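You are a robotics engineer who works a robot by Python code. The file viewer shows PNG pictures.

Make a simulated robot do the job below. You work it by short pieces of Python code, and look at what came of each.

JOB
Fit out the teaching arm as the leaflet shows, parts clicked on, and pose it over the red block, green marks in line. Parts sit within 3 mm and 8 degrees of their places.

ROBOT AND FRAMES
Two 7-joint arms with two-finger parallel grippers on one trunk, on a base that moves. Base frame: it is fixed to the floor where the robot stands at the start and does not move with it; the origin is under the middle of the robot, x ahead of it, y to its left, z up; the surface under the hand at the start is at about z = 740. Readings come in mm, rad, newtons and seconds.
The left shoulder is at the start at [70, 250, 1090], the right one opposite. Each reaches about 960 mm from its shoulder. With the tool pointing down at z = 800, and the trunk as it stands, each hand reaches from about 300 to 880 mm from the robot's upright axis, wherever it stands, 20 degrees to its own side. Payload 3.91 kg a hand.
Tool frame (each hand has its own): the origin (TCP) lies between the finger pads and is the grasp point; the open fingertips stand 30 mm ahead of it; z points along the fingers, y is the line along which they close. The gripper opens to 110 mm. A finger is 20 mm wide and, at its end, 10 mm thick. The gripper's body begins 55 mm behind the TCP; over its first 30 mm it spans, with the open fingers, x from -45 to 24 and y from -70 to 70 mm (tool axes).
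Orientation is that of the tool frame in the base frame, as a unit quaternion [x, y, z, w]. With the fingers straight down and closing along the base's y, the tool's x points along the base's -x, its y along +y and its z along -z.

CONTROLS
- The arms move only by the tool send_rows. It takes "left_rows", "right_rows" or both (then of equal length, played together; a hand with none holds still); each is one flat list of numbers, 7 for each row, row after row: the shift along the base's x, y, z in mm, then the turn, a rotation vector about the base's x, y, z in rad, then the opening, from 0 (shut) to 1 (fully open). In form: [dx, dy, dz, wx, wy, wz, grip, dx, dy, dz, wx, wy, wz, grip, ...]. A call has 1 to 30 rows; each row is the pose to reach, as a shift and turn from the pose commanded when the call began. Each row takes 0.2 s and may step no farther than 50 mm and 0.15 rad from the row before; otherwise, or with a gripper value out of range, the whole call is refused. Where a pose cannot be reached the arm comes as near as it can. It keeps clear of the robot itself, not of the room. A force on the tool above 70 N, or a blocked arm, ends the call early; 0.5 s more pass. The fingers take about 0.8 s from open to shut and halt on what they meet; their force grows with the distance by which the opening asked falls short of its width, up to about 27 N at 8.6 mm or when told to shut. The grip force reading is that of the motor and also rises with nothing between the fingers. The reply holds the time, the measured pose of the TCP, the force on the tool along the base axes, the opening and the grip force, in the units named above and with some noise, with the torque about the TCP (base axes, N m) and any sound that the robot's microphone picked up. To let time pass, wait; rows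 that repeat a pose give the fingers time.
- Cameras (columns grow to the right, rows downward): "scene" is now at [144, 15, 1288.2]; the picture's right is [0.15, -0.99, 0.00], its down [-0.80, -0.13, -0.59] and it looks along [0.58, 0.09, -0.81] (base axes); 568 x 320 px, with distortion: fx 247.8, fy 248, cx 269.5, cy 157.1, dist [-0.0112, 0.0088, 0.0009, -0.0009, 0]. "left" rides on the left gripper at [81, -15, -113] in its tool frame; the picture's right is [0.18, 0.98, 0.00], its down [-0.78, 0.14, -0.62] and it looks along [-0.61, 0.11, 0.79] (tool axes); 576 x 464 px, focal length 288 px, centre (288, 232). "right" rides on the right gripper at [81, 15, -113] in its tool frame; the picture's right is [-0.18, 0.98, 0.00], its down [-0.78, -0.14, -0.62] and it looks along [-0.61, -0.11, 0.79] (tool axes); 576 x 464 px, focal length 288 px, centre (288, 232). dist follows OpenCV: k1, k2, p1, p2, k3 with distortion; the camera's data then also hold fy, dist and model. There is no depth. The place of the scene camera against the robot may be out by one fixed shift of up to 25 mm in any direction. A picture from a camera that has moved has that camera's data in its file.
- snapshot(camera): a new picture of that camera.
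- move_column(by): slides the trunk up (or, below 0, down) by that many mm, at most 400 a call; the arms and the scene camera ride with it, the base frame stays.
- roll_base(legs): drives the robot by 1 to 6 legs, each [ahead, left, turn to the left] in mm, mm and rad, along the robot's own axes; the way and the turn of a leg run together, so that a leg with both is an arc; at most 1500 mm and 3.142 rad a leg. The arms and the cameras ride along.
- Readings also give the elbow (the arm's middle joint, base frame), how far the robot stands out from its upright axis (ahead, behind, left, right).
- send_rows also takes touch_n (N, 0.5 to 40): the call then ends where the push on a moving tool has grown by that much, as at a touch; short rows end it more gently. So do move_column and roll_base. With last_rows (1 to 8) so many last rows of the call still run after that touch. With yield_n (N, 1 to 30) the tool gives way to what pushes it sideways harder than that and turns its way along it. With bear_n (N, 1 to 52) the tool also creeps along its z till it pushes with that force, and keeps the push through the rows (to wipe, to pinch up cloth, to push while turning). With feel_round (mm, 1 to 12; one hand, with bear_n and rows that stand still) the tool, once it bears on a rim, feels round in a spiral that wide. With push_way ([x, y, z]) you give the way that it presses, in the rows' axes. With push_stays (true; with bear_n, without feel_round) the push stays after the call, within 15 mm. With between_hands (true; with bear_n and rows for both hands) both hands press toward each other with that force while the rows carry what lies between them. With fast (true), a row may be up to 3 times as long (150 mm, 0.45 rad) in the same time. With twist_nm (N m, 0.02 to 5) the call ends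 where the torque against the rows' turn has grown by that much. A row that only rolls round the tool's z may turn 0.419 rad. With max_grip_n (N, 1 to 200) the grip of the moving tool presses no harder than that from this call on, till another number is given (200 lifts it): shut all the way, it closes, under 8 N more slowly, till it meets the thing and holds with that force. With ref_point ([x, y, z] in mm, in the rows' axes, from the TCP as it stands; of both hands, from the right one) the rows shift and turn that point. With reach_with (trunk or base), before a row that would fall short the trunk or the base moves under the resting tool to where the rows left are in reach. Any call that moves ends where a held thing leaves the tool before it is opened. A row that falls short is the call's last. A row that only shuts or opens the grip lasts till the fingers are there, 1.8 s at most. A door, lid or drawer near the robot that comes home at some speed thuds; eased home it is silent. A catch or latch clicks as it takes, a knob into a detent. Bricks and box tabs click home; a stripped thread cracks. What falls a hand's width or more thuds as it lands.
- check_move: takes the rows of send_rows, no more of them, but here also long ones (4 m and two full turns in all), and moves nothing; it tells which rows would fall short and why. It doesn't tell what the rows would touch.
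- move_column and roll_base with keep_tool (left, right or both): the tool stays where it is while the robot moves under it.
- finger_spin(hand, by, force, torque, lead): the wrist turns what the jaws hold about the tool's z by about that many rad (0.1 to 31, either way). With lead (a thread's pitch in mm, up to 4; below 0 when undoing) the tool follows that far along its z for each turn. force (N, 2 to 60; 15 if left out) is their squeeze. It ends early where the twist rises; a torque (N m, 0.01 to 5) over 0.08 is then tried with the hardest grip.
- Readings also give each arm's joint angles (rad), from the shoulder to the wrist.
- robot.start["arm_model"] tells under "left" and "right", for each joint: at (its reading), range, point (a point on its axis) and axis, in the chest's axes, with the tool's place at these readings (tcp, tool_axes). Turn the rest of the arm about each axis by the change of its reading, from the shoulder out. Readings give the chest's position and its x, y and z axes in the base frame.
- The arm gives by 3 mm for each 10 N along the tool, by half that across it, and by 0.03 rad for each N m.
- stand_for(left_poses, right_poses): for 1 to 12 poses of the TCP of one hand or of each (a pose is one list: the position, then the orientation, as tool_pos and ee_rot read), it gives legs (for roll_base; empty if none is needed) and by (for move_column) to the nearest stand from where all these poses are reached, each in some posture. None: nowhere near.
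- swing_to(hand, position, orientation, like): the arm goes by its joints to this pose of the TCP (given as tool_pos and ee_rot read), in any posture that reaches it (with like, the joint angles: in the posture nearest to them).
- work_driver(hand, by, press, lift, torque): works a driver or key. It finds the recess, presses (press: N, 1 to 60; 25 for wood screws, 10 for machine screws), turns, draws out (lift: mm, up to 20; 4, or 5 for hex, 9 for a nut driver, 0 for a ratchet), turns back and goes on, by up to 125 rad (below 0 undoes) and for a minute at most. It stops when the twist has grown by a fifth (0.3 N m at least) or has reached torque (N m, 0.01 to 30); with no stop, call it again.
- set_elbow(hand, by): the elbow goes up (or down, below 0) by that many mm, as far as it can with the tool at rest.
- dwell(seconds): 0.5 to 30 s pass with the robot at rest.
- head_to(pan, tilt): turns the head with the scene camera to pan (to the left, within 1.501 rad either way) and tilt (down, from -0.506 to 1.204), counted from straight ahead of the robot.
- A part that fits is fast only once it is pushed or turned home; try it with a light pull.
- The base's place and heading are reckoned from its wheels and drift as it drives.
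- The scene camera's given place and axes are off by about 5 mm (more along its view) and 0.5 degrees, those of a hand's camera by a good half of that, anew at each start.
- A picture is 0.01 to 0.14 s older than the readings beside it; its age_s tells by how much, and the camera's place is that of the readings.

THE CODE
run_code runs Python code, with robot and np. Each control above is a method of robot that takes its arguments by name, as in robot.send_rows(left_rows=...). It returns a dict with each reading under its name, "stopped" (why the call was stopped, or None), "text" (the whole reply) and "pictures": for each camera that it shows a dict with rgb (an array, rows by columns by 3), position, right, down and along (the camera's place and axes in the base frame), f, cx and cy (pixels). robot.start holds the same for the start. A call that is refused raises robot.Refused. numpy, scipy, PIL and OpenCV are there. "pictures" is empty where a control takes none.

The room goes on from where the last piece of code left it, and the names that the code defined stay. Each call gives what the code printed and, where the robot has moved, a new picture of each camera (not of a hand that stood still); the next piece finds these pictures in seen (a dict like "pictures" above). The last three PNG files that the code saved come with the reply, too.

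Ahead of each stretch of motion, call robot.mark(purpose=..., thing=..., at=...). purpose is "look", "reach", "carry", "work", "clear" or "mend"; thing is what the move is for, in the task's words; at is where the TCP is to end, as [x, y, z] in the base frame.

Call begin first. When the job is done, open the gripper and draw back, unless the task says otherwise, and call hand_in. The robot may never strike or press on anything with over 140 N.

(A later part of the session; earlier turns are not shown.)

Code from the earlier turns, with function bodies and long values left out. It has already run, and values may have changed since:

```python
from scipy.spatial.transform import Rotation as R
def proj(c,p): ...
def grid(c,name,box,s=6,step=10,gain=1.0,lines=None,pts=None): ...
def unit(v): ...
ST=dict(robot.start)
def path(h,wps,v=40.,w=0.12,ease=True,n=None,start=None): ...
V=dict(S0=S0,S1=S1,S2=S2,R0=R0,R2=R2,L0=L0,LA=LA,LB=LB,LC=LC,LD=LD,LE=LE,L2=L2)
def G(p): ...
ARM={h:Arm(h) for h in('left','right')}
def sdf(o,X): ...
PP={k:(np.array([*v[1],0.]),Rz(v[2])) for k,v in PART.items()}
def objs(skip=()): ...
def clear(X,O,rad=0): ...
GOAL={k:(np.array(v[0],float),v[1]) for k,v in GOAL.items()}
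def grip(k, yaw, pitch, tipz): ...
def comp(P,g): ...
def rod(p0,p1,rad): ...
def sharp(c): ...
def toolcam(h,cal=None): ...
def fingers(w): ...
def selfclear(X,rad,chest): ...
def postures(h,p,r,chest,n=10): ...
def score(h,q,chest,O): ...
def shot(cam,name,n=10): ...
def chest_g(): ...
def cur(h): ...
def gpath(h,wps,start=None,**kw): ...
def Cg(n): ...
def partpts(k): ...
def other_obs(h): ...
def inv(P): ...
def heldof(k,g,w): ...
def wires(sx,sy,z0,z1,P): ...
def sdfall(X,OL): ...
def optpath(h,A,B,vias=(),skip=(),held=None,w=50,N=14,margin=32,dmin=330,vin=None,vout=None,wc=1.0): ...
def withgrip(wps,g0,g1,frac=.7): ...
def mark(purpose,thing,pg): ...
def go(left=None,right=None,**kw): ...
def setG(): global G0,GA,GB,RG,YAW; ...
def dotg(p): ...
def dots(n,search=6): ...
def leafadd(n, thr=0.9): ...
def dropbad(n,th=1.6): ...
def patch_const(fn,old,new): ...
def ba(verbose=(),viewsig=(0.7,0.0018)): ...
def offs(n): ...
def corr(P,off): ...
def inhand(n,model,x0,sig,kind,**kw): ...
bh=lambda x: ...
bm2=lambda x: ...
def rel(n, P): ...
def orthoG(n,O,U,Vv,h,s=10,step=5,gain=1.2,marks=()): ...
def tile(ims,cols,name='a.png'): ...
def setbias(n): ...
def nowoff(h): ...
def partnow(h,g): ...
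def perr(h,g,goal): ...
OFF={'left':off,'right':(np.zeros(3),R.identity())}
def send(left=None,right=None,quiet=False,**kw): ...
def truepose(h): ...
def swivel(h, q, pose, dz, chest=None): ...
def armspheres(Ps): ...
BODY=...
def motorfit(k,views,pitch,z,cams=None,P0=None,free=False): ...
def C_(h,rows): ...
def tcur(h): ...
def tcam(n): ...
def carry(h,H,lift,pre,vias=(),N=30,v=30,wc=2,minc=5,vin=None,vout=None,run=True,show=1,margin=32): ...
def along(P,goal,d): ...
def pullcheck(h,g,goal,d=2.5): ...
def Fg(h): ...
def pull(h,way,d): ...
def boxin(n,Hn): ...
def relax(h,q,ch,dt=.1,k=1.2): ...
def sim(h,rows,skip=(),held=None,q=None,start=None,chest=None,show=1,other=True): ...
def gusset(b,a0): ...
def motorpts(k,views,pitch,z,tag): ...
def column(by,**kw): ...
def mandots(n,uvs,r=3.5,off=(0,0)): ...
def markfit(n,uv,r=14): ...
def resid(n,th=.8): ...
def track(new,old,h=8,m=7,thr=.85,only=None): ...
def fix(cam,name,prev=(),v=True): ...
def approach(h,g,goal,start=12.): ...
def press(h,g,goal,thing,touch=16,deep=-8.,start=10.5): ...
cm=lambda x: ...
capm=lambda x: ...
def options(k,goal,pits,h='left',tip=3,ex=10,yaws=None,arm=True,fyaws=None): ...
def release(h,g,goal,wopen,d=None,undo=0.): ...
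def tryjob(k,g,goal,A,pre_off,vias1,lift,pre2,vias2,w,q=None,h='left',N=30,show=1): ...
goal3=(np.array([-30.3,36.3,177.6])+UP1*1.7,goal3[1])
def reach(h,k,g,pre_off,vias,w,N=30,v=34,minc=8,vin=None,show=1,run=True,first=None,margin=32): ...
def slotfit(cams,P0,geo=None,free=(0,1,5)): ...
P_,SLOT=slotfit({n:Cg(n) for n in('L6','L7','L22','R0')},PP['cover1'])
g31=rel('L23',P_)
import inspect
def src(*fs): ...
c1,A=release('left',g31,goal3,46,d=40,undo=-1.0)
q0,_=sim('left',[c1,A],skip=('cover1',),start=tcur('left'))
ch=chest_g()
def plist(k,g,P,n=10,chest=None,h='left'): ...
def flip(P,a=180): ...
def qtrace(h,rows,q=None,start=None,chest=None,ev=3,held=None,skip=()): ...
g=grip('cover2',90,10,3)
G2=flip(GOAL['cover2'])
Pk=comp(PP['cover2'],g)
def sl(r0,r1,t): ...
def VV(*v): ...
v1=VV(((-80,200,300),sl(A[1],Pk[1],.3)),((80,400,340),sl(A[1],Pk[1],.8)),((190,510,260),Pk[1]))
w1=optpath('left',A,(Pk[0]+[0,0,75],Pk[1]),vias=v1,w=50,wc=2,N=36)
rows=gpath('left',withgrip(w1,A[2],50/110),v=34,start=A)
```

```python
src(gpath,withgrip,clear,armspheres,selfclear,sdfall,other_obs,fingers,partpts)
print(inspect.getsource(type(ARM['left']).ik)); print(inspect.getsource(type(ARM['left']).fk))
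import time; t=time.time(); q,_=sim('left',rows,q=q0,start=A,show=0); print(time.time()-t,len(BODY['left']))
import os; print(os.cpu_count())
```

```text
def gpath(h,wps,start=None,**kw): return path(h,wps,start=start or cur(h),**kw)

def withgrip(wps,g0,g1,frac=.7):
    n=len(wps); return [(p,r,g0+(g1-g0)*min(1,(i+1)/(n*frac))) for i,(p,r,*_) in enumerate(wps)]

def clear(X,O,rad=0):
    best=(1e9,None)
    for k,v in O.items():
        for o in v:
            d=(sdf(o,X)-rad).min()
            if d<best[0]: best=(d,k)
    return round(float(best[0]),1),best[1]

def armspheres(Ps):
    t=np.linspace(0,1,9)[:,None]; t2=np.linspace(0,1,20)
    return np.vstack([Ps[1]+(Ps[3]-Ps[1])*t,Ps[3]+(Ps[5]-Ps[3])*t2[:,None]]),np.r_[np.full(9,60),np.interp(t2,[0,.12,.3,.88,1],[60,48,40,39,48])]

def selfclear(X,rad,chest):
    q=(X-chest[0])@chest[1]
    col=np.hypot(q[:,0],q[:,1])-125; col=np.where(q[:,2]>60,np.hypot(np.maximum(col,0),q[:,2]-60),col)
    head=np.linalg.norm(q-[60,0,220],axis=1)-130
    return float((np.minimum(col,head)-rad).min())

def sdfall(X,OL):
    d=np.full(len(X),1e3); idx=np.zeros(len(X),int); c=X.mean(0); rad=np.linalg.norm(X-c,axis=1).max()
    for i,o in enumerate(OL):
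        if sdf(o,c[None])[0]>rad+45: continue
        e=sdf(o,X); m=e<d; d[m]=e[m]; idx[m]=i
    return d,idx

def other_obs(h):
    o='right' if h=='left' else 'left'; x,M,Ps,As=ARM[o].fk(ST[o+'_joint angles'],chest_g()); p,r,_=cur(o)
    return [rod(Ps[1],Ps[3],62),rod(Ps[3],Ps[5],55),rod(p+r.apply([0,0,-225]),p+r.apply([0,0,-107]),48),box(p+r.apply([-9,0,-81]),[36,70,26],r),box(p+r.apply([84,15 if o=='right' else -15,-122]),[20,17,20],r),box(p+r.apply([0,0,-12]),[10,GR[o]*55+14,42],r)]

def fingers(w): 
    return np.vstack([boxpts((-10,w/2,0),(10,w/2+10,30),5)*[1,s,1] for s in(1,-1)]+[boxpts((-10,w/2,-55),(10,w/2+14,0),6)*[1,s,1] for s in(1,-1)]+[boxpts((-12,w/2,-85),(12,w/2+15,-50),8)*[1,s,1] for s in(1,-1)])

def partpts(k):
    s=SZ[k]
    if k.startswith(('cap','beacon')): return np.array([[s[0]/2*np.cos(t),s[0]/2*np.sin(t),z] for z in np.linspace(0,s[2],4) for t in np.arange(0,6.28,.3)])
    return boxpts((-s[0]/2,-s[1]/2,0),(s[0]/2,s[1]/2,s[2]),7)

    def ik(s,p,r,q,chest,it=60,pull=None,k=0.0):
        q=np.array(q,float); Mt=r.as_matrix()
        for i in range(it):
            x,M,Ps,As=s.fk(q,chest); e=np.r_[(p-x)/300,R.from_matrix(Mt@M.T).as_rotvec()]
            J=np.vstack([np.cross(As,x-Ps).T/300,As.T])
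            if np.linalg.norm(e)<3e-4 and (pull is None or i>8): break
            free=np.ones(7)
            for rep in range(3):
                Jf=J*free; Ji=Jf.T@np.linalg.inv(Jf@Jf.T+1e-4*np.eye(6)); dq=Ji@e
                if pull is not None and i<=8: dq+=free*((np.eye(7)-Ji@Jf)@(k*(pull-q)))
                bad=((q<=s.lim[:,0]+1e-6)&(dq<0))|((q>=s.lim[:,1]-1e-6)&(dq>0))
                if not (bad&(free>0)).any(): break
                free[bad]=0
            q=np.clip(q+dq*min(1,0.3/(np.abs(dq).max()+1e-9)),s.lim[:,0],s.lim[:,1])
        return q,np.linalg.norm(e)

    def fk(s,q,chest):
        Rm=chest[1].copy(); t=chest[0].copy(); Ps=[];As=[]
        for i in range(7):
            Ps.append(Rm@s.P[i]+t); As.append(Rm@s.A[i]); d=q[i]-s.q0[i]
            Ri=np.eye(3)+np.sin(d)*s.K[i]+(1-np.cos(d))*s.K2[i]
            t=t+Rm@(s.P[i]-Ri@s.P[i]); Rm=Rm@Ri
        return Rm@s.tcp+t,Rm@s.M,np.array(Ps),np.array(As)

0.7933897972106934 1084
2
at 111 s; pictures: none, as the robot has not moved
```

```python
from scipy.ndimage import map_coordinates
GLO=np.array([-560.,-420,-30]); GST=8.; GN=np.array([112,160,112])
_GC={}
def ogrid(o):
    key=repr([np.round(np.asarray(x,float),1).tolist() if not isinstance(x,str) else x for x in o])
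    if key not in _GC:
        ax=[GLO[i]+GST*np.arange(GN[i]) for i in range(3)]
        if o[0]=='box': ext=np.abs(o[3])@o[2] if False else np.full(3,np.linalg.norm(o[2]))
        else: ext=np.full(3,np.linalg.norm(o[2]))
        sl_=tuple(slice(max(0,int((o[1][i]-ext[i]-100-GLO[i])/GST)),max(0,min(GN[i],int((o[1][i]+ext[i]+100-GLO[i])/GST)+2))) for i in range(3))
        X=np.stack(np.meshgrid(*[ax[i][sl_[i]] for i in range(3)],indexing='ij'),-1)
        _GC[key]=(sl_,sdf(o,X.reshape(-1,3)).reshape(X.shape[:3]).astype(np.float32) if X.size else None)
    return _GC[key]
def sgrid(OL):
    D=np.full(GN,100,np.float32)
    for o in OL:
        s,d=ogrid(o)
        if d is not None: np.minimum(D[s],d,out=D[s])
    return D
def look(D,X): return map_coordinates(D,((X.reshape(-1,3)-GLO)/GST).T,order=1,mode='nearest').reshape(X.shape[:-1])
def bfk(A_,q,ch):
    n=len(q); Rm=np.tile(ch[1],(n,1,1)); t=np.tile(ch[0],(n,1)); Ps=np.zeros((n,7,3)); As=np.zeros((n,7,3))
    for i in range(7):
        Ps[:,i]=Rm@A_.P[i]+t; As[:,i]=Rm@A_.A[i]; d=(q[:,i]-A_.q0[i])[:,None,None]
        Ri=np.eye(3)+np.sin(d)*A_.K[i]+(1-np.cos(d))*A_.K2[i]
        t=t+np.einsum('nij,nj->ni',Rm,A_.P[i]-Ri@A_.P[i]); Rm=Rm@Ri
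    return Rm@A_.tcp+t,Rm@A_.M,Ps,As
def bsim(h,P,M,q0,ch,dt):
    A_=ARM[h]; n,T=P.shape[:2]; q=np.tile(q0,(n,1)); mid=A_.lim.mean(1); hw=(A_.lim[:,1]-A_.lim[:,0])/2; Q=np.zeros((n,T,7)); PS=np.zeros((n,T,7,3)); E=np.zeros((n,T))
    for i in range(T):
        for it in range(3):
            x,Mx,Ps,As=bfk(A_,q,ch); W=M[:,i]@Mx.transpose(0,2,1)
            e=np.c_[(P[:,i]-x)/300,.5*(W[:,2,1]-W[:,1,2]),.5*(W[:,0,2]-W[:,2,0]),.5*(W[:,1,0]-W[:,0,1])]
            if it==2: break
            J=np.concatenate([np.cross(As,x[:,None]-Ps)/300,As],2).transpose(0,2,1); Ji=J.transpose(0,2,1)@np.linalg.inv(J@J.transpose(0,2,1)+1e-4*np.eye(6))
            dq=np.einsum('nij,nj->ni',Ji,e)
            if it==0:
                ex=np.sign(q-mid)*np.maximum(np.abs(q-mid)-.8*hw,0); ns=ex-np.einsum('nij,nj->ni',Ji@J,ex); dq-=ns*1.2*dt[:,i,None]
            q=q+dq*np.minimum(1,.5/(np.abs(dq).max(1)+1e-9))[:,None]
        Q[:,i]=q; PS[:,i]=Ps; E[:,i]=np.linalg.norm(e,axis=1)
    return Q,PS,E
def plan(h,A,B,tail=(),head=(),vias=(),held=None,w=50,q=None,start=None,chest=None,skip=(),N=26,gens=45,pop=80,sig=22,margin=30,armm=38,vin=None,vout=None,seed=0,jm=.2,qend=None):
    ch=chest or chest_g(); q=np.array(ST[h+'_joint angles']) if q is None else q; start=start or tcur(h)
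    base=[tuple(A[:2])]+optpath(h,A,B,vias=vias,held=held,w=w,wc=2,N=N,vin=vin,vout=vout,margin=margin)
    O=objs(tuple(skip)+((held[0],) if held else ())); O['other']=other_obs(h); D=sgrid(sum(O.values(),[]))
    X=np.vstack([BODY[h][::8],fingers(held[3] if held else w)[::14]]); mg=np.r_[np.full(len(BODY[h][::8]),float(margin)),np.full(len(X)-len(BODY[h][::8]),margin*.7)]
    if held: Xp=held[1]+held[2].apply(partpts(held[0])[::6]); X=np.vstack([X,Xp]); mg=np.r_[mg,np.full(len(Xp),margin*.7)]
    P0=np.array([b[0] for b in base]); R0_=R.concatenate([b[1] for b in base]); K=5; t=np.linspace(0,1,N+1); S=np.stack([np.sin((k+1)*np.pi*t)/(k+1) for k in range(K)],1)
    hd=[start]+list(head); tl=list(tail); nh=len(hd)
    fixP=lambda L:np.array([x[0] for x in L]).reshape(-1,3); fixM=lambda L:np.array([x[1].as_matrix() for x in L]).reshape(-1,3,3)
    ta=np.linspace(0,1,6)[1:,None]; tb=np.linspace(0,1,10); rad=np.r_[np.full(5,60),np.interp(tb,[0,.12,.3,.88,1],[60,48,40,39,48])]
    def build(x):
        n=len(x); Dd=np.einsum('tk,nkd->ntd',S,x.reshape(n,K,6)); P=P0+Dd[...,:3]; M=R.from_rotvec(Dd[...,3:].reshape(-1,3)/140).as_matrix().reshape(n,N+1,3,3)@R0_.as_matrix(); return P,M
    def cost(x,det=False):
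        n=len(x); P,M=build(x); d=look(D,P[:,:,None]+np.einsum('ntij,pj->ntpi',M,X)); ph=(np.maximum(mg-d,0).max(2)**2).sum(1)
        rep=lambda a:np.broadcast_to(a,(n,)+a.shape)
        PP_=np.concatenate([rep(fixP(hd)),P,rep(fixP(tl))],1); MM=np.concatenate([rep(fixM(hd)),M,rep(fixM(tl))],1)
        dp=np.diff(PP_,axis=1); W=MM[:,1:]@MM[:,:-1].transpose(0,1,3,2); dr=.5*np.stack([W[...,2,1]-W[...,1,2],W[...,0,2]-W[...,2,0],W[...,1,0]-W[...,0,1]],-1)
        dt=.2*np.maximum(np.linalg.norm(dp,axis=2)/32,np.linalg.norm(dr,axis=2)/.125)
        Q,PS,E=bsim(h,PP_[:,1:],MM[:,1:],q,ch,dt)
        Y=np.concatenate([dp,dr*140],2)[:,nh:nh+N]; cl=(Y**2).sum((1,2))+3*(np.diff(Y,axis=1)**2).sum((1,2))
        for vv,i in((vin,0),(vout,N-1)):
            if vv is not None: u=unit(vv); e=Y[:,i,:3]-u*np.maximum(Y[:,i,:3]@u,0)[:,None]; cl=cl+3*(e**2).sum(1)
        Xa=np.concatenate([PS[:,:,1,None]+(PS[:,:,3]-PS[:,:,1])[:,:,None]*ta,PS[:,:,3,None]+(PS[:,:,5]-PS[:,:,3])[:,:,None]*tb[:,None]],2)
        da=(look(D,Xa)-rad).min(2); pa=(np.maximum(armm-da,0)**2).sum(1)
        qq=(Xa[:,:,2:]-ch[0])@ch[1]; col=np.hypot(qq[...,0],qq[...,1])-125; col=np.where(qq[...,2]>60,np.hypot(np.maximum(col,0),qq[...,2]-60),col); so=(np.minimum(col,np.linalg.norm(qq-[60,0,220],axis=-1)-130)-rad[2:]).min(2)
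        lim=ARM[h].lim; j=np.minimum(Q-lim[:,0],lim[:,1]-Q); j[...,3]=np.minimum(j[...,3]+.05,Q[...,3]-.3); pj=(np.maximum(jm-j,0)**2).sum((1,2))*200**2
        cq=(np.diff(Q,axis=1)**2).sum((1,2))*60**2
        ce=0 if qend is None else ((Q[:,-1,2]-qend)*150)**2
        if det: print('  plan: len %.0f hand %.0f arm %.0f joint %.0f dq %.0f'%(cl[0],ph[0],pa[0],pj[0],cq[0]),'min hand %.0f arm %.0f own %.0f joint %.2f'%(d.min(),da.min(),so.min(),j.min()),Q[0,-1].round(2))
        return cl+12*ph+8*pa+4*(np.maximum(55-so,0)**2).sum(1)+2*pj+cq+(E**2).sum(1)*3000**2+ce
    rng=np.random.default_rng(seed); n=K*6; m=np.zeros(n); Cm=np.eye(n)*sig**2; best=(cost(m[None])[0],m.copy()); mu=pop//4; wt=np.log(mu+.5)-np.log(np.arange(1,mu+1)); wt/=wt.sum()
    for gi in range(gens):
        z=rng.standard_normal((pop//2,n))@np.linalg.cholesky(Cm).T; x=m+np.vstack([z,-z]); x[0]=m; c=cost(x); o=np.argsort(c)[:mu]
        if c[o[0]]<best[0]: best=(c[o[0]],x[o[0]].copy())
        y=x[o]-m; step=wt@y; Cm=.72*Cm+.22*(y.T*wt)@y+.12*np.outer(step,step)+1e-3*np.eye(n); m=m+step
    cost(best[1][None],True); P,M=build(best[1][None])
    return [(P[0,i],R.from_matrix(M[0,i])) for i in range(1,N)]+[tuple(B[:2])]
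def seg(P,Q,n=3): return [(P[0]+(Q[0]-P[0])*t,sl(P[1],Q[1],t)) for t in np.linspace(0,1,n+1)[1:]]
t=time.time()
pre=(Pk[0]+[0,0,70],Pk[1])
w1=plan('left',A,pre,tail=seg(pre,Pk),head=[c1],vias=v1,w=50,q=None,gens=60); print(time.time()-t)
rows=gpath('left',withgrip(w1,A[2],50/110),v=34,start=A); q=qtrace('left',rows+gpath('left',[(*Pk,50/110)],v=22,start=rows[-1]),q=q0,start=A,ev=2,skip=('cover2',))
```

```text
plan: len 22999 hand 38 arm 304 joint 53 dq 2087 min hand 19 arm 24 own 59 joint 0.18 [ 0.19  1.2  -1.23  1.35  0.93 -0.59  1.99]
13.654672622680664
0 [-95.  86. 205.] [ 0.9 -0.3 -0.4] [ 0.17  0.43 -1.34  1.86 -0.86 -1.7   2.35] [-73. 464. 334.] (112.7, 'leaflet') (92.3, 'upper')
2 [-69. 142. 225.] [ 0.7 -0.4 -0.5] [ 0.14  0.68 -1.33  2.1  -0.74 -1.53  2.38] [-23. 540. 381.] (95.2, 'leaflet') (88.6, 'upper')
4 [-28. 187. 248.] [ 0.6 -0.5 -0.6] [ 0.16  0.92 -1.27  2.26 -0.49 -1.37  2.4 ] [ 25. 593. 449.] (98.3, 'leaflet') (90.9, 'upper')
6 [ 17. 225. 276.] [ 0.5 -0.4 -0.8] [ 0.22  1.14 -1.18  2.36 -0.15 -1.26  2.39] [ 59. 627. 522.] (143.2, 'leaflet') (83.2, 'leaflet')
8 [ 61. 264. 305.] [ 0.4 -0.3 -0.9] [ 0.3   1.32 -1.1   2.39  0.21 -1.19  2.37] [ 75. 650. 592.] (148.1, 'wall') (77.7, 'leaflet')
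10 [104. 311. 316.] [ 0.4 -0.1 -0.9] [ 0.34  1.47 -1.05  2.34  0.52 -1.13  2.36] [ 74. 669. 649.] (146.8, 'wall') (85.6, 'leaflet')
12 [139. 358. 291.] [ 0.3 -0.  -1. ] [ 0.33  1.53 -1.06  2.2   0.71 -1.01  2.35] [ 70. 677. 673.] (150.1, 'wall') (61.2, 'leaflet')
14 [167. 400. 249.] [ 0.2  0.  -1. ] [ 0.3   1.53 -1.09  2.03  0.86 -0.89  2.31] [ 69. 678. 671.] (106.1, 'wall') (25.3, 'leaflet')
16 [190. 441. 205.] [ 0.1  0.  -1. ] [ 0.27  1.5  -1.11  1.84  1.03 -0.8   2.22] [ 70. 675. 657.] (66.9, 'wall') (20.1, 'leaflet')
18 [195. 482. 154.] [ 0.1  0.1 -1. ] [ 0.23  1.44 -1.15  1.69  1.05 -0.74  2.19] [ 69. 671. 632.] (56.7, 'wall') (20.3, 'leaflet')
20 [196. 513. 112.] [ 0.1  0.1 -1. ] [ 0.19  1.38 -1.19  1.58  0.95 -0.66  2.08] [ 67. 666. 608.] (38.5, 'leaflet') (21.9, 'wall')
22 [197. 517.  96.] [ 0.1  0.1 -1. ] [ 0.18  1.34 -1.2   1.53  0.93 -0.64  2.04] [ 65. 663. 596.] (33.3, 'leaflet') (23.5, 'wall')
24 [197. 517.  57.] [ 0.1  0.1 -1. ] [ 0.18  1.25 -1.21  1.42  0.93 -0.61  2.01] [ 62. 651. 562.] (29.6, 'leaflet') (23.6, 'wall')
26 [197. 517.  35.] [ 0.1  0.1 -1. ] [ 0.18  1.2  -1.22  1.35  0.93 -0.59  1.99] [ 59. 643. 543.] (23.0, 'leaflet') (23.6, 'wall')
at 111 s; pictures: none, as the robot has not moved
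```

```python
def okay(wst,minc=8,part=False):
    ok=min(wst[k_][0] for k_ in('body','arm'))>minc and wst['fing'][0]>2 and wst['ik'][0]>-2 and (not part or wst['part'][0]>0)
    if not ok: print('NOT RUN')
    return ok
def letgo(h,c1,A,thing):
    mark('clear',thing,A[0]); go(**{h:C_(h,[c1]+gpath(h,[A],start=c1,v=22))})
g32=grip('cover2',90,10,3); Pk=comp(PP['cover2'],g32); pre=(Pk[0]+[0,0,70],Pk[1])
c1,A=release('left',g31,goal3,46,d=30,undo=1.0)
w1=plan('left',A,pre,tail=seg(pre,Pk),head=[c1],vias=v1,w=50,gens=70,margin=38,armm=40)
rows=[c1]+gpath('left',withgrip([A]+w1,A[2],50/110),v=34,start=c1); q,wst=sim('left',rows[2:],start=rows[1]); sim('left',gpath('left',[(*Pk,50/110)],v=22,start=rows[-1]),q=q,start=rows[-1],skip=('cover2',))
print([r[0].round(0).tolist() for r in rows])
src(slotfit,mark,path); print(SLOT)
```

```text
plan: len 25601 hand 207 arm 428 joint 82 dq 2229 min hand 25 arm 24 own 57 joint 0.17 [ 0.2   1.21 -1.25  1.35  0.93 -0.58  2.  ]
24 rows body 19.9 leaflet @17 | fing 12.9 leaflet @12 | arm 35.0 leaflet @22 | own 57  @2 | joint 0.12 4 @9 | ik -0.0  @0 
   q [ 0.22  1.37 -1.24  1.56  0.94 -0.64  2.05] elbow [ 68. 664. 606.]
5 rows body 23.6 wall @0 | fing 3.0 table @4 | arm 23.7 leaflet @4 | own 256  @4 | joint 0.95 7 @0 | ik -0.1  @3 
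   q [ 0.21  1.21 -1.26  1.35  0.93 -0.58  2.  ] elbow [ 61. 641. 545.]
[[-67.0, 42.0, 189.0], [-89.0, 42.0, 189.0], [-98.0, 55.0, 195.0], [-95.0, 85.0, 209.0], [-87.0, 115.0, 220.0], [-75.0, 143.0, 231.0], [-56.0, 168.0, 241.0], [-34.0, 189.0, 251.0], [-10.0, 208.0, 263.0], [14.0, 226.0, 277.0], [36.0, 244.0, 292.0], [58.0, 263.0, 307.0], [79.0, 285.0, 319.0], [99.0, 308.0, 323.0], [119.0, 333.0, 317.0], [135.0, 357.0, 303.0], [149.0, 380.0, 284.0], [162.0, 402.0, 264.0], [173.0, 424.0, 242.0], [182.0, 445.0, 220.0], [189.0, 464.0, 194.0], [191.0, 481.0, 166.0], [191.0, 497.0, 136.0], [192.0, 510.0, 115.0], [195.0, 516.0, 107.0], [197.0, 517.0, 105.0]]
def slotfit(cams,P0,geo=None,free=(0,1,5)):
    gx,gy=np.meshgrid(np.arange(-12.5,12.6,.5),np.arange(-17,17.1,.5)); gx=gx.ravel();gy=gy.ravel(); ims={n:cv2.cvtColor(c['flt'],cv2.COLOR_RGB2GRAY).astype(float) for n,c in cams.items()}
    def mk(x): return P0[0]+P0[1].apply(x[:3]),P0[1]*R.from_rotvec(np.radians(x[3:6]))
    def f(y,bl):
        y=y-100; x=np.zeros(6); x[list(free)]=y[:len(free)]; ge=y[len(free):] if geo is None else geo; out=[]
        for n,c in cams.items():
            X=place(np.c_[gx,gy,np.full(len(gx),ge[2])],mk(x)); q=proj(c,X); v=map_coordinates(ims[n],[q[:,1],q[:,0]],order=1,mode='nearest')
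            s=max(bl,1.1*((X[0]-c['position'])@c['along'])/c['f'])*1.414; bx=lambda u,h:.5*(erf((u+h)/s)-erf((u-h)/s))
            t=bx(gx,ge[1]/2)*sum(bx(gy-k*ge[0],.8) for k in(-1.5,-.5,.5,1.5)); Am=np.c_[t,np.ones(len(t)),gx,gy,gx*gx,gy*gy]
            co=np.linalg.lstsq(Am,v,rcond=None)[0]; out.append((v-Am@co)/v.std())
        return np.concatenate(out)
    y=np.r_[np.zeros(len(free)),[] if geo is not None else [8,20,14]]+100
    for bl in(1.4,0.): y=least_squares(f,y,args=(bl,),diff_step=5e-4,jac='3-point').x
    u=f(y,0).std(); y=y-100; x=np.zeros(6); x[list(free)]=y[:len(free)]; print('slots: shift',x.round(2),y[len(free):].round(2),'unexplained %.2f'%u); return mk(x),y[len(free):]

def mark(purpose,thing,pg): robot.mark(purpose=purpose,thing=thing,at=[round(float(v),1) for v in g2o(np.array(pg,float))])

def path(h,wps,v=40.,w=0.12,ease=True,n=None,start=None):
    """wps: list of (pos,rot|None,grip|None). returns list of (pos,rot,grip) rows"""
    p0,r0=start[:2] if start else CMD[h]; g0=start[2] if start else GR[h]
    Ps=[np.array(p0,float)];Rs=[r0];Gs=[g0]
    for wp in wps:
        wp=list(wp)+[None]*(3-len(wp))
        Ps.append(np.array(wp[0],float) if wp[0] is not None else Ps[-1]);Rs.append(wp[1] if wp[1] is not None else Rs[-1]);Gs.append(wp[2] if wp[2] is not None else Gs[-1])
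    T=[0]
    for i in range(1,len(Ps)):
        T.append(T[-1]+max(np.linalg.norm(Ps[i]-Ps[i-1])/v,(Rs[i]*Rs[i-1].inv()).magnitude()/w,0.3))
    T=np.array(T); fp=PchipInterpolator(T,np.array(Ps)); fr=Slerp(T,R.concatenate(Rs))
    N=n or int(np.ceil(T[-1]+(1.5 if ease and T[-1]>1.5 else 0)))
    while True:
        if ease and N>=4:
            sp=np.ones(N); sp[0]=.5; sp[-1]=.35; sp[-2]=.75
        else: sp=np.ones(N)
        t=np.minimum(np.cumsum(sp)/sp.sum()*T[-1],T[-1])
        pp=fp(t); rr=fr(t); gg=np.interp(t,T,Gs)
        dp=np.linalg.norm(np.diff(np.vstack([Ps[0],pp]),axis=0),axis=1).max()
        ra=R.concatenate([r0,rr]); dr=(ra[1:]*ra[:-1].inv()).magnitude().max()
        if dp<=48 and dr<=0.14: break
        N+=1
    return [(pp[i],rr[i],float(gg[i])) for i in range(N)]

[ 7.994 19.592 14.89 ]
at 111 s; pictures: none, as the robot has not moved
```

```python
XOB=[rod(np.array([104.,250,265]),np.array([82.,671,265]),14),rod(np.array([104.,250,265]),np.array([-39.,243,0]),10)]
s_=inspect.getsource(plan).replace("D=sgrid(sum(O.values(),[]))","D=sgrid(sum(O.values(),[])+XOB)").replace("BODY[h][::8]","BODY[h][::5]").replace("[::14]","[::7]")
import linecache
def redef(s,name):
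    fn='<%s%d>'%(name,time.time()*1000); linecache.cache[fn]=(len(s),None,s.splitlines(True),fn); exec(compile(s,fn,'exec'),globals())
redef(s_,'plan')
v1=VV(((-80,200,300),sl(A[1],Pk[1],.3)),((80,330,360),sl(A[1],Pk[1],.8)),((190,480,260),Pk[1]))
w1=plan('left',A,pre,tail=seg(pre,Pk),head=[c1],vias=v1,w=50,gens=70,margin=32,armm=36,N=30)
rows=[c1]+gpath('left',withgrip([A]+w1,A[2],50/110),v=34,start=c1); q,wst=sim('left',rows[2:],start=rows[1]); sim('left',gpath('left',[(*Pk,50/110)],v=22,start=rows[-1]),q=q,start=rows[-1],skip=('cover2',))
print([r[0].round(0).tolist() for r in rows])
```

```text
plan: len 23978 hand 421 arm 1248 joint 6 dq 2443 min hand 21 arm 15 own 60 joint 0.19 [ 0.35  1.22 -1.46  1.35  0.94 -0.54  2.06]
26 rows body 22.2 wall @21 | fing 17.0 cover1 @0 | arm 35.8 leaflet @25 | own 60  @2 | joint 0.14 4 @10 | ik -0.0  @0 
   q [ 0.38  1.38 -1.44  1.56  0.94 -0.61  2.09] elbow [ 76. 657. 612.]
5 rows body 23.6 wall @0 | fing 3.0 table @4 | arm 26.7 leaflet @4 | own 259  @4 | joint 0.92 7 @0 | ik -0.1  @3 
   q [ 0.35  1.22 -1.46  1.35  0.94 -0.54  2.06] elbow [ 74. 630. 554.]
[[-67.0, 42.0, 189.0], [-90.0, 42.0, 189.0], [-96.0, 56.0, 193.0], [-91.0, 82.0, 201.0], [-83.0, 107.0, 209.0], [-73.0, 132.0, 219.0], [-58.0, 154.0, 229.0], [-42.0, 173.0, 240.0], [-25.0, 191.0, 251.0], [-8.0, 208.0, 262.0], [8.0, 226.0, 273.0], [25.0, 244.0, 285.0], [42.0, 263.0, 298.0], [59.0, 284.0, 311.0], [77.0, 308.0, 323.0], [97.0, 334.0, 328.0], [116.0, 360.0, 325.0], [133.0, 386.0, 313.0], [149.0, 410.0, 296.0], [163.0, 432.0, 277.0], [176.0, 452.0, 255.0], [186.0, 471.0, 229.0], [189.0, 486.0, 200.0], [191.0, 498.0, 169.0], [191.0, 507.0, 140.0], [193.0, 513.0, 120.0], [195.0, 516.0, 109.0], [197.0, 517.0, 105.0]]
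at 111 s; pictures: none, as the robot has not moved
```

```python
mark('clear','first yellow cover',A[0]); go(left=C_('left',rows[:2]))
mark('reach','second yellow cover',Pk[0]); go(left=C_('left',rows[2:]))
shot('left','L27'); grid(sharp(Cg('L27')),'a.png',(0,0,576,464),2,50,lines=wires(34,52,0,15,PP['cover2']))
```

```text
left G [-90.2  41.6 191.5] -cmd [-1.4  0.6  1.9] drot [ 6.  2. -1.] F [-0.5 -0.4 -0.8] T [ 0.02 -0.    0.  ] grip 45.9 0.0 t 113.2 
   q [ 0.2   0.27 -1.28  1.66 -0.9  -1.76  2.31] elb [-107.  410.  320.] chest [-449.7  279.2  700.6]
left G [196.2 517.1 105.8] -cmd [-1.3  0.7 -0.2] drot [-1.  2.  3.] F [-0.1 -0.8 -0.5] T [ 0.03 -0.05  0.02] grip 49.1 0.1 t 119.5 
   q [ 0.31  1.38 -1.36  1.57  0.93 -0.61  2.09] elb [ 74. 666. 616.] chest [-448.2  278.4  701.7]
at 120 s; pictures: scene, left, a.png
```

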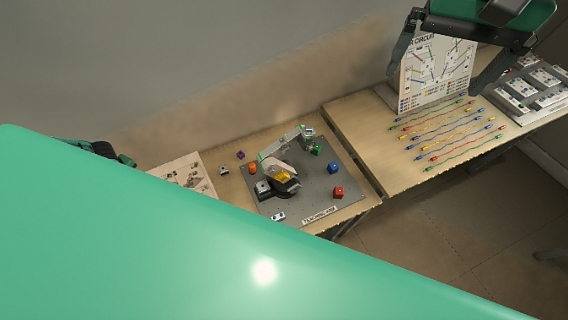

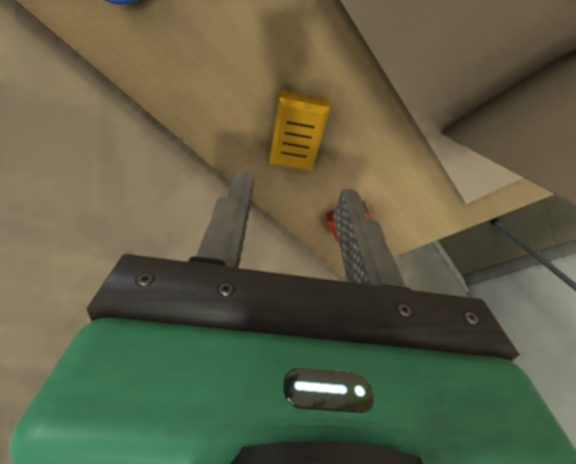

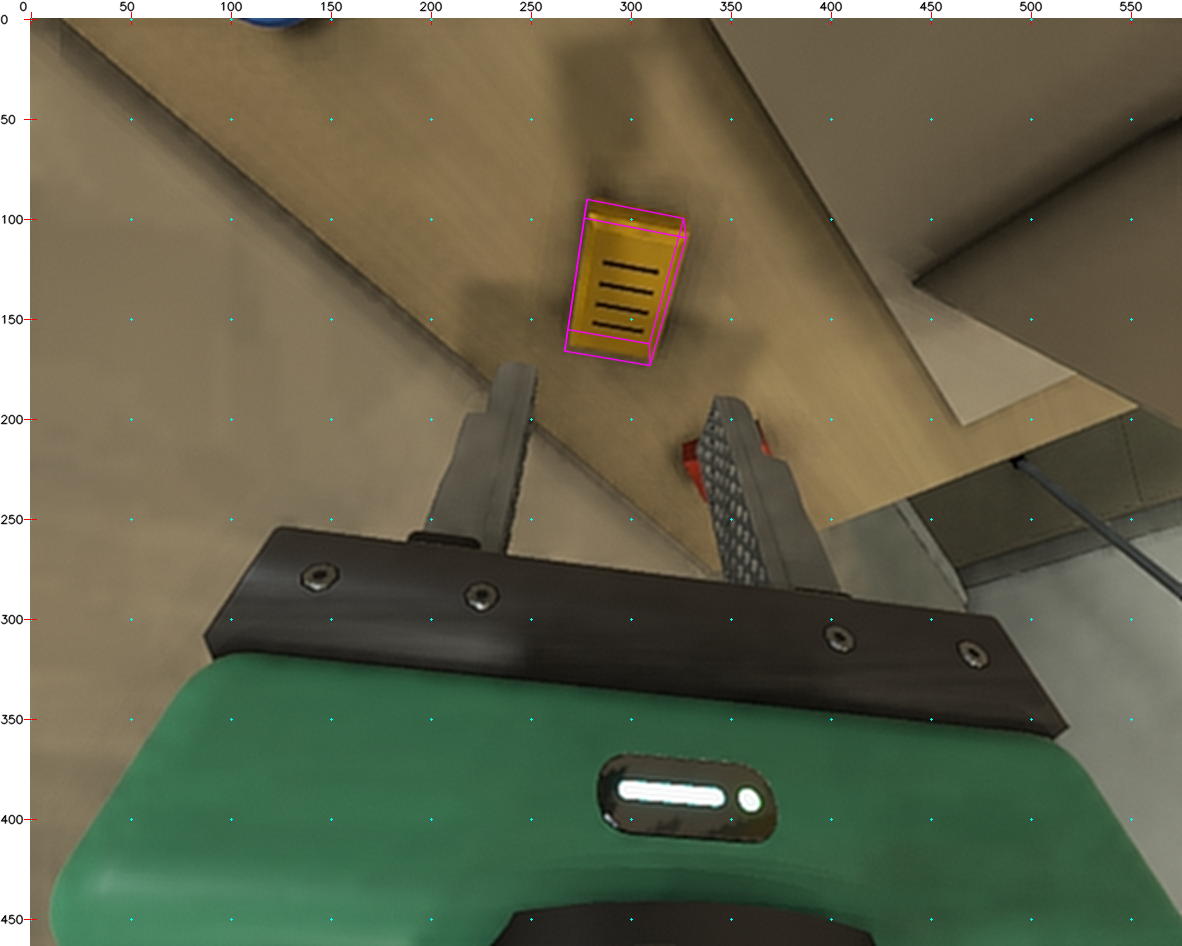

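```python
P,_=slotfit({'a':Cg('L27')},PP['cover2'],SLOT,(0,1,5)); slotfit({'a':Cg('L27')},PP['cover2'],SLOT,(0,1,2,5))
PP['cover2']=P; OFF['left']=offs('L27')
Pk=comp(P,g32); r1=gpath('left',[(Pk[0]+[0,0,30],Pk[1],48/110),(*Pk,46/110)],v=22,start=tcur('left')); q,wst=sim('left',r1,skip=('cover2',),start=tcur('left'))
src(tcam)
go(left=C_('left',r1))
shot('left','L28'); P2,_=slotfit({'a':Cg('L28')},P,SLOT,(0,1,2,5)); print(rel('L28',P2)[0].round(1),g32[0].round(1))
```

```text
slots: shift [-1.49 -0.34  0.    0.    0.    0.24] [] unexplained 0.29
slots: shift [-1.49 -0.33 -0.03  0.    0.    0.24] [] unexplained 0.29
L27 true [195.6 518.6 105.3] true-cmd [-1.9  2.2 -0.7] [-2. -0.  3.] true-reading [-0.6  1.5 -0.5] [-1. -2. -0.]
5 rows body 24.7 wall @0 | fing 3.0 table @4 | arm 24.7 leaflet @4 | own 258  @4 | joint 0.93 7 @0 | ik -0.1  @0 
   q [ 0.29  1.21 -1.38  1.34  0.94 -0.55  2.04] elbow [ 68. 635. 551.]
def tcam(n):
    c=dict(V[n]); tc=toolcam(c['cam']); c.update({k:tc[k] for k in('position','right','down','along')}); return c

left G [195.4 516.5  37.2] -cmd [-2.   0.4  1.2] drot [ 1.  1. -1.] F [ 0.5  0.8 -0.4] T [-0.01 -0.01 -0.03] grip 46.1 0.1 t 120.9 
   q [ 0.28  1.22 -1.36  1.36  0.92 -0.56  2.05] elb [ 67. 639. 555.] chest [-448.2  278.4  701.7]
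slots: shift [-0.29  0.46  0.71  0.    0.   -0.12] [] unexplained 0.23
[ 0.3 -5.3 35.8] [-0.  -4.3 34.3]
at 121 s; pictures: scene, left
```

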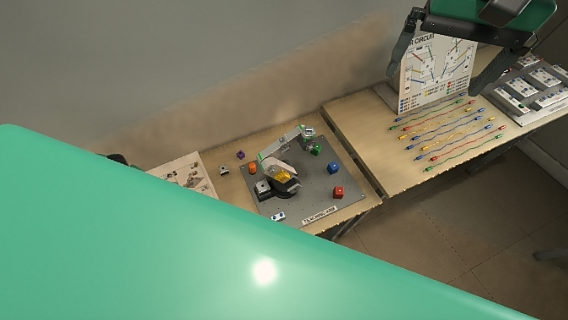

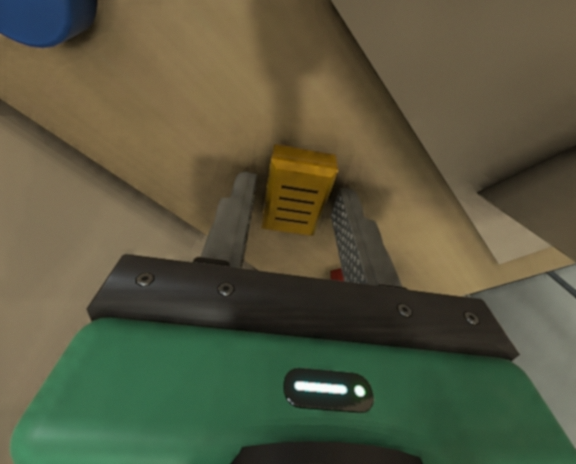

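```python
p,r,_=cur('left'); go(left=[(p,r,0.)]); shot('left','L29')
Pin,_=slotfit({'a':tcam('L29')},inv(g32),SLOT,(0,1,2,5)); g32m=inv(Pin); print(g32m[0].round(1),(g32m[1]*g32[1].inv()).as_rotvec().round(3))
print([ (n,np.round(proj(Cg(n),[0,13,271]))) for n in V if V[n]['cam']!='scene' and ((np.array([0,13,271])-Cg(n)['position'])@Cg(n)['along'])>0 and 0<proj(Cg(n),[0,13,271])[0]<576 and 0<proj(Cg(n),[0,13,271])[1]<300])
```

```text
left G [195.8 516.2  37. ] -cmd [-1.6  0.2  1. ] drot [-3.  6.  1.] F [ 0.5 -0.7  0.5] T [ 0.01 -0.01 -0.02] grip 33.3 27.6 t 122.0 
   q [ 0.28  1.22 -1.36  1.36  0.94 -0.56  2.04] elb [ 69. 637. 555.] chest [-448.2  278.4  701.7]
slots: shift [-0.24  0.35 -1.11  0.    0.   -0.  ] [] unexplained 0.30
[ 0.2 -4.7 35.4] [0. 0. 0.]
[('R0', array([ 5., 39.])), ('R2', array([186.,  20.])), ('R3', array([476.,  77.])), ('L3', array([170., 128.])), ('L24', array([195., 264.])), ('L25', array([187., 267.])), ('L26', array([187., 267.]))]
at 122 s; pictures: scene, left
```

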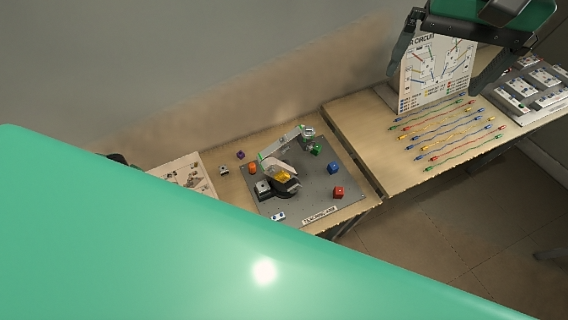

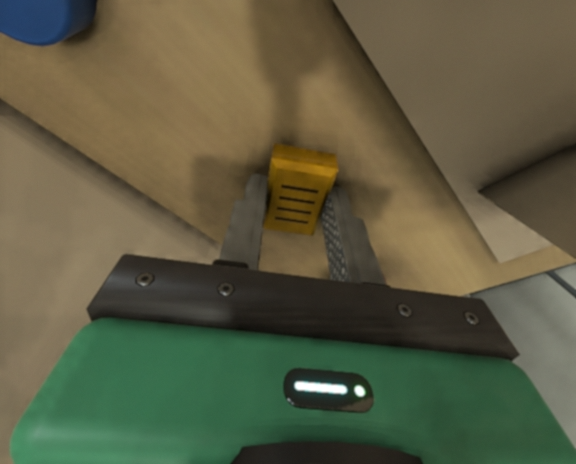

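```python
def camat(h,P):
    tc=toolcam(h); c=dict(V['L29' if h=='left' else 'R3']); c.update(position=P[0]+P[1].apply(tc['position']),right=P[1].apply(tc['right']),down=P[1].apply(tc['down']),along=P[1].apply(tc['along'])); return c
g32=g32m; G2=flip(GOAL['cover2']); Pf=comp(G2,g32); print(Pf[0],Pf[1].as_matrix().round(2).T)
T_={'cov2':[-6,13,271],'elbow':[-38,71,238],'wrist':[-44,-43,302],'purple':[14,19,304],'cover1':[-45,37,179],'flange':[-19,-42,360]}
for off in([-50,15,-8],[-60,30,-15],[-75,50,-15],[-80,70,-20]):
    c=camat('left',(Pf[0]+off,Pf[1])); print(off,{k:proj(c,v).round(0).tolist() for k,v in T_.items()})
H=heldof('cover2',g32,34); c0=tcur('left'); L=(c0[0]+[0,0,60],c0[1]); pre=(Pf[0]+[-75,55,-12],Pf[1])
v2=VV(((190,480,260),c0[1]),((80,330,370),sl(Pf[1],c0[1],.7)),((-60,180,320),sl(Pf[1],c0[1],.25)))
w2=plan('left',L,pre,head=seg(c0,L,2)[:-1],tail=seg(pre,along(Pf,G2,14),3)+[Pf],vias=v2,held=H,gens=70,margin=32,armm=36,N=30,vin=[0,0,1])
rows=gpath('left',[L]+w2,v=34,start=c0); q,wst=sim('left',rows,start=c0,held=H); sim('left',gpath('left',[along(Pf,G2,14),along(Pf,G2,1)],v=22,start=rows[-1]),q=q,start=rows[-1],held=H)
print([r[0].round(0).tolist() for r in rows])
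```

```text
[-35.389  16.911 269.461] [[ 0.17  0.85 -0.49]
 [ 0.    0.5   0.87]
 [ 0.98 -0.15  0.09]]
[-50, 15, -8] {'cov2': [290.0, 167.0], 'elbow': [313.0, 94.0], 'wrist': [273.0, 259.0], 'purple': [326.0, 170.0], 'cover1': [167.0, 72.0], 'flange': [323.0, 262.0]}
[-60, 30, -15] {'cov2': [285.0, 176.0], 'elbow': [303.0, 116.0], 'wrist': [270.0, 261.0], 'purple': [319.0, 178.0], 'cover1': [174.0, 98.0], 'flange': [317.0, 264.0]}
[-75, 50, -15] {'cov2': [271.0, 180.0], 'elbow': [282.0, 128.0], 'wrist': [258.0, 258.0], 'purple': [303.0, 181.0], 'cover1': [168.0, 113.0], 'flange': [304.0, 261.0]}
[-80, 70, -20] {'cov2': [263.0, 192.0], 'elbow': [270.0, 149.0], 'wrist': [251.0, 265.0], 'purple': [294.0, 193.0], 'cover1': [165.0, 137.0], 'flange': [296.0, 266.0]}
  plan: len 28998 hand 380 arm 725 joint 493 dq 3191 min hand 21 arm 18 own 50 joint 0.12 [ 0.19  0.21 -1.13  1.55 -1.37 -1.73  0.62]
36 rows body 19.2 wall @5 | fing 12.6 table @0 | arm 26.8 leaflet @0 | own 48  @35 | joint 0.14 6 @33 | ik -0.0  @0 | part 8.5 table @0 
   q [ 0.08  0.23 -1.24  1.62 -1.47 -1.86  0.63] elbow [-147.  432.  310.]
6 rows body 42.1 cover1 @5 | fing 6.1 fore @5 | arm 135.6 cover1 @5 | own 52  @0 | joint 0.16 6 @0 | ik -0.1  @3 | part 2.0 fore @5 
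   q [ 0.16  0.19 -1.08  1.55 -1.41 -1.69  0.62] elbow [-132.  400.  313.]
[[195.0, 518.0, 55.0], [195.0, 518.0, 87.0], [196.0, 518.0, 110.0], [197.0, 516.0, 131.0], [201.0, 511.0, 160.0], [205.0, 503.0, 193.0], [207.0, 491.0, 223.0], [207.0, 479.0, 246.0], [203.0, 468.0, 261.0], [198.0, 456.0, 273.0], [192.0, 444.0, 283.0], [185.0, 432.0, 293.0], [178.0, 418.0, 302.0], [170.0, 404.0, 310.0], [161.0, 388.0, 318.0], [152.0, 372.0, 325.0], [140.0, 356.0, 331.0], [127.0, 339.0, 335.0], [114.0, 324.0, 336.0], [101.0, 310.0, 336.0], [88.0, 296.0, 335.0], [75.0, 282.0, 334.0], [61.0, 269.0, 332.0], [47.0, 255.0, 330.0], [31.0, 240.0, 327.0], [14.0, 221.0, 324.0], [-4.0, 200.0, 318.0], [-22.0, 177.0, 311.0], [-38.0, 156.0, 304.0], [-54.0, 138.0, 297.0], [-67.0, 123.0, 289.0], [-79.0, 109.0, 281.0], [-90.0, 97.0, 273.0], [-100.0, 85.0, 266.0], [-107.0, 76.0, 260.0], [-110.0, 72.0, 257.0]]
at 122 s; pictures: none, as the robot has not moved
```

```python
for off in([-60,25,45],[-60,15,50],[-70,20,55]):
    c=camat('left',(Pf[0]+off,Pf[1])); print(off,{k:proj(c,v).round(0).tolist() for k,v in T_.items()})
pre=(Pf[0]+[-65,18,50],Pf[1])
v2=VV(((190,480,260),c0[1]),((80,330,370),sl(Pf[1],c0[1],.7)),((-60,180,340),sl(Pf[1],c0[1],.25)))
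w2=plan('left',L,pre,head=seg(c0,L,2)[:-1],tail=seg(pre,along(Pf,G2,14),3)+[Pf],vias=v2,held=H,gens=80,margin=36,armm=34,N=30,vin=[0,0,1])
rows=gpath('left',[L]+w2,v=36,start=c0); q,wst=sim('left',rows,start=c0,held=H); sim('left',gpath('left',[along(Pf,G2,14),along(Pf,G2,1)],v=22,start=rows[-1]),q=q,start=rows[-1],held=H)
print([r[0].round(0).tolist() for r in rows]); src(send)
```

```text
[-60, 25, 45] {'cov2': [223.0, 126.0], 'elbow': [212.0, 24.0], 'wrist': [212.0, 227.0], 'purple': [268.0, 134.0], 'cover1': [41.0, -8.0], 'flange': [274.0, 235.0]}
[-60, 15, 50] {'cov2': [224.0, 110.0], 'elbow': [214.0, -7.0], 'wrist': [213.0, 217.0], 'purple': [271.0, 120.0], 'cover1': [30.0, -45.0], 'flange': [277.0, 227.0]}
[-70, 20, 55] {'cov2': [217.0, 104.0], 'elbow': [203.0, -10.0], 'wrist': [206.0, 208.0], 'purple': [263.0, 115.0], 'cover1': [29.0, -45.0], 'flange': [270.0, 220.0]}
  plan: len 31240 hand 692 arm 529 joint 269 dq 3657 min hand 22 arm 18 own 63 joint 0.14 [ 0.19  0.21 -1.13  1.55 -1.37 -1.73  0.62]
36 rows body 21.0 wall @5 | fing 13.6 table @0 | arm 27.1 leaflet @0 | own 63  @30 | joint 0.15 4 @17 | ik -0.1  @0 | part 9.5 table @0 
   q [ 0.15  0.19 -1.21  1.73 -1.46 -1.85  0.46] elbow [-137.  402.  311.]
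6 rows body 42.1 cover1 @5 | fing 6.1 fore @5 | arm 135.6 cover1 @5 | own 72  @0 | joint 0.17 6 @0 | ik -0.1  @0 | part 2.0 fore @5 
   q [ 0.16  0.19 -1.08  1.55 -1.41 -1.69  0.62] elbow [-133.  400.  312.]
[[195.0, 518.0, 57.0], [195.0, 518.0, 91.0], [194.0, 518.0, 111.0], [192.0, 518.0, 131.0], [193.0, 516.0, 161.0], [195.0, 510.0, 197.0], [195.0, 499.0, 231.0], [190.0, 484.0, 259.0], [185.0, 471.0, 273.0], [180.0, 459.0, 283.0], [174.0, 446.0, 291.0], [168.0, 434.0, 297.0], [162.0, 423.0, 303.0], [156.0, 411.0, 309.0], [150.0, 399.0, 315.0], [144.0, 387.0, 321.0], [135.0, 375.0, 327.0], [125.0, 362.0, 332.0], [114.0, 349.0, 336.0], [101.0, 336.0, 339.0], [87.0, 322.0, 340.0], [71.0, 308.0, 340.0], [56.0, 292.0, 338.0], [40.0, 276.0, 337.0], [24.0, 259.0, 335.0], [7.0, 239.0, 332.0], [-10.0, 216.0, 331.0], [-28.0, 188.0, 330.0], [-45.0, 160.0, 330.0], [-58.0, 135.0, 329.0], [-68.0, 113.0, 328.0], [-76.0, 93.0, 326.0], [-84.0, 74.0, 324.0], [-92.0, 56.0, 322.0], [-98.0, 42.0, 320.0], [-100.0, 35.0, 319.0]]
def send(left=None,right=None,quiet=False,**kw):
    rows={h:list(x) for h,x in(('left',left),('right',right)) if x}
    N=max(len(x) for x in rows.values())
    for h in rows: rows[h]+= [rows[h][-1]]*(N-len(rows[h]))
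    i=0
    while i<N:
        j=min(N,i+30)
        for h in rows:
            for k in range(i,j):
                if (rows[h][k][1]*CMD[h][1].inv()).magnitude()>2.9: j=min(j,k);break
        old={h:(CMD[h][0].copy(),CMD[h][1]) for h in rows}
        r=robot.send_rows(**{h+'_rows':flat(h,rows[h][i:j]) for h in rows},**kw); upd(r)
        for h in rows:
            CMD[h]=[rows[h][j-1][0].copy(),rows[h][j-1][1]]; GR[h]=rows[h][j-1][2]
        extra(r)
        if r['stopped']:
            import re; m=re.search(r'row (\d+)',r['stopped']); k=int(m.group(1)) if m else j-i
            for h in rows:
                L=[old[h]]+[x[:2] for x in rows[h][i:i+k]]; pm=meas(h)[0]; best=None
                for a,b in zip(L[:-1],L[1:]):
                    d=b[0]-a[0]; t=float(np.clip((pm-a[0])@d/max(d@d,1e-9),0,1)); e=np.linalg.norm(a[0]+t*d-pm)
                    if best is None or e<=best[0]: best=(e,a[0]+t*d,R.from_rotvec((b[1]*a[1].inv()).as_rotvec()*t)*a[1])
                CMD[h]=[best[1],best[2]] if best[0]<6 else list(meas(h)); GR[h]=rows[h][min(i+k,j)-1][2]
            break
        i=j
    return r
at 122 s; pictures: none, as the robot has not moved
```

```python
pre=(Pf[0]+[-60,32,46],Pf[1])
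w2=plan('left',L,pre,head=seg(c0,L,2)[:-1],tail=seg(pre,along(Pf,G2,14),3)+[Pf],vias=v2,held=H,gens=80,margin=36,armm=34,N=30,vin=[0,0,1])
rows=gpath('left',[L]+w2,v=42,w=.135,start=c0); q,wst=sim('left',rows,start=c0,held=H)
if okay(wst,15,True):
    mark('carry','second yellow cover',Pf[0]); go(left=C_('left',rows))
    fix('left','L30',prev=('L24',))
    grid(sharp(Cg('L30')),'a.png',(0,0,576,464),2,50,pts=list(T_.values()))
```

```text
plan: len 30758 hand 717 arm 523 joint 497 dq 3416 min hand 21 arm 18 own 65 joint 0.12 [ 0.21  0.22 -1.15  1.55 -1.35 -1.75  0.63]
33 rows body 20.4 wall @4 | fing 15.3 table @0 | arm 27.6 leaflet @0 | own 64  @29 | joint 0.13 6 @31 | ik -0.1  @0 | part 11.1 table @0 
   q [ 0.17  0.24 -1.25  1.75 -1.43 -1.88  0.48] elbow [-122.  411.  315.]
left G [-94.   47.9 315.6] -cmd [-0.5  1.2 -0.6] drot [ 7. -4.  1.] F [-0.6 -0.3  0. ] T [ 0.03 -0.03  0.02] grip 33.3 27.0 t 130.7 
   q [ 0.04  0.19 -1.1   1.76 -1.55 -1.74  0.45] elb [-171.  431.  303.] chest [-449.8  277.5  698.7]
[0, 0, 0] kept 0 rms -1.00 L30 true [-93.3  49.3 316.5] true-cmd [0.2 2.6 0.3] [ 3. -0.  2.] true-reading [0.7 1.4 0.9] [-4.  4.  1.]
at 131 s; pictures: scene, left, a.png
```

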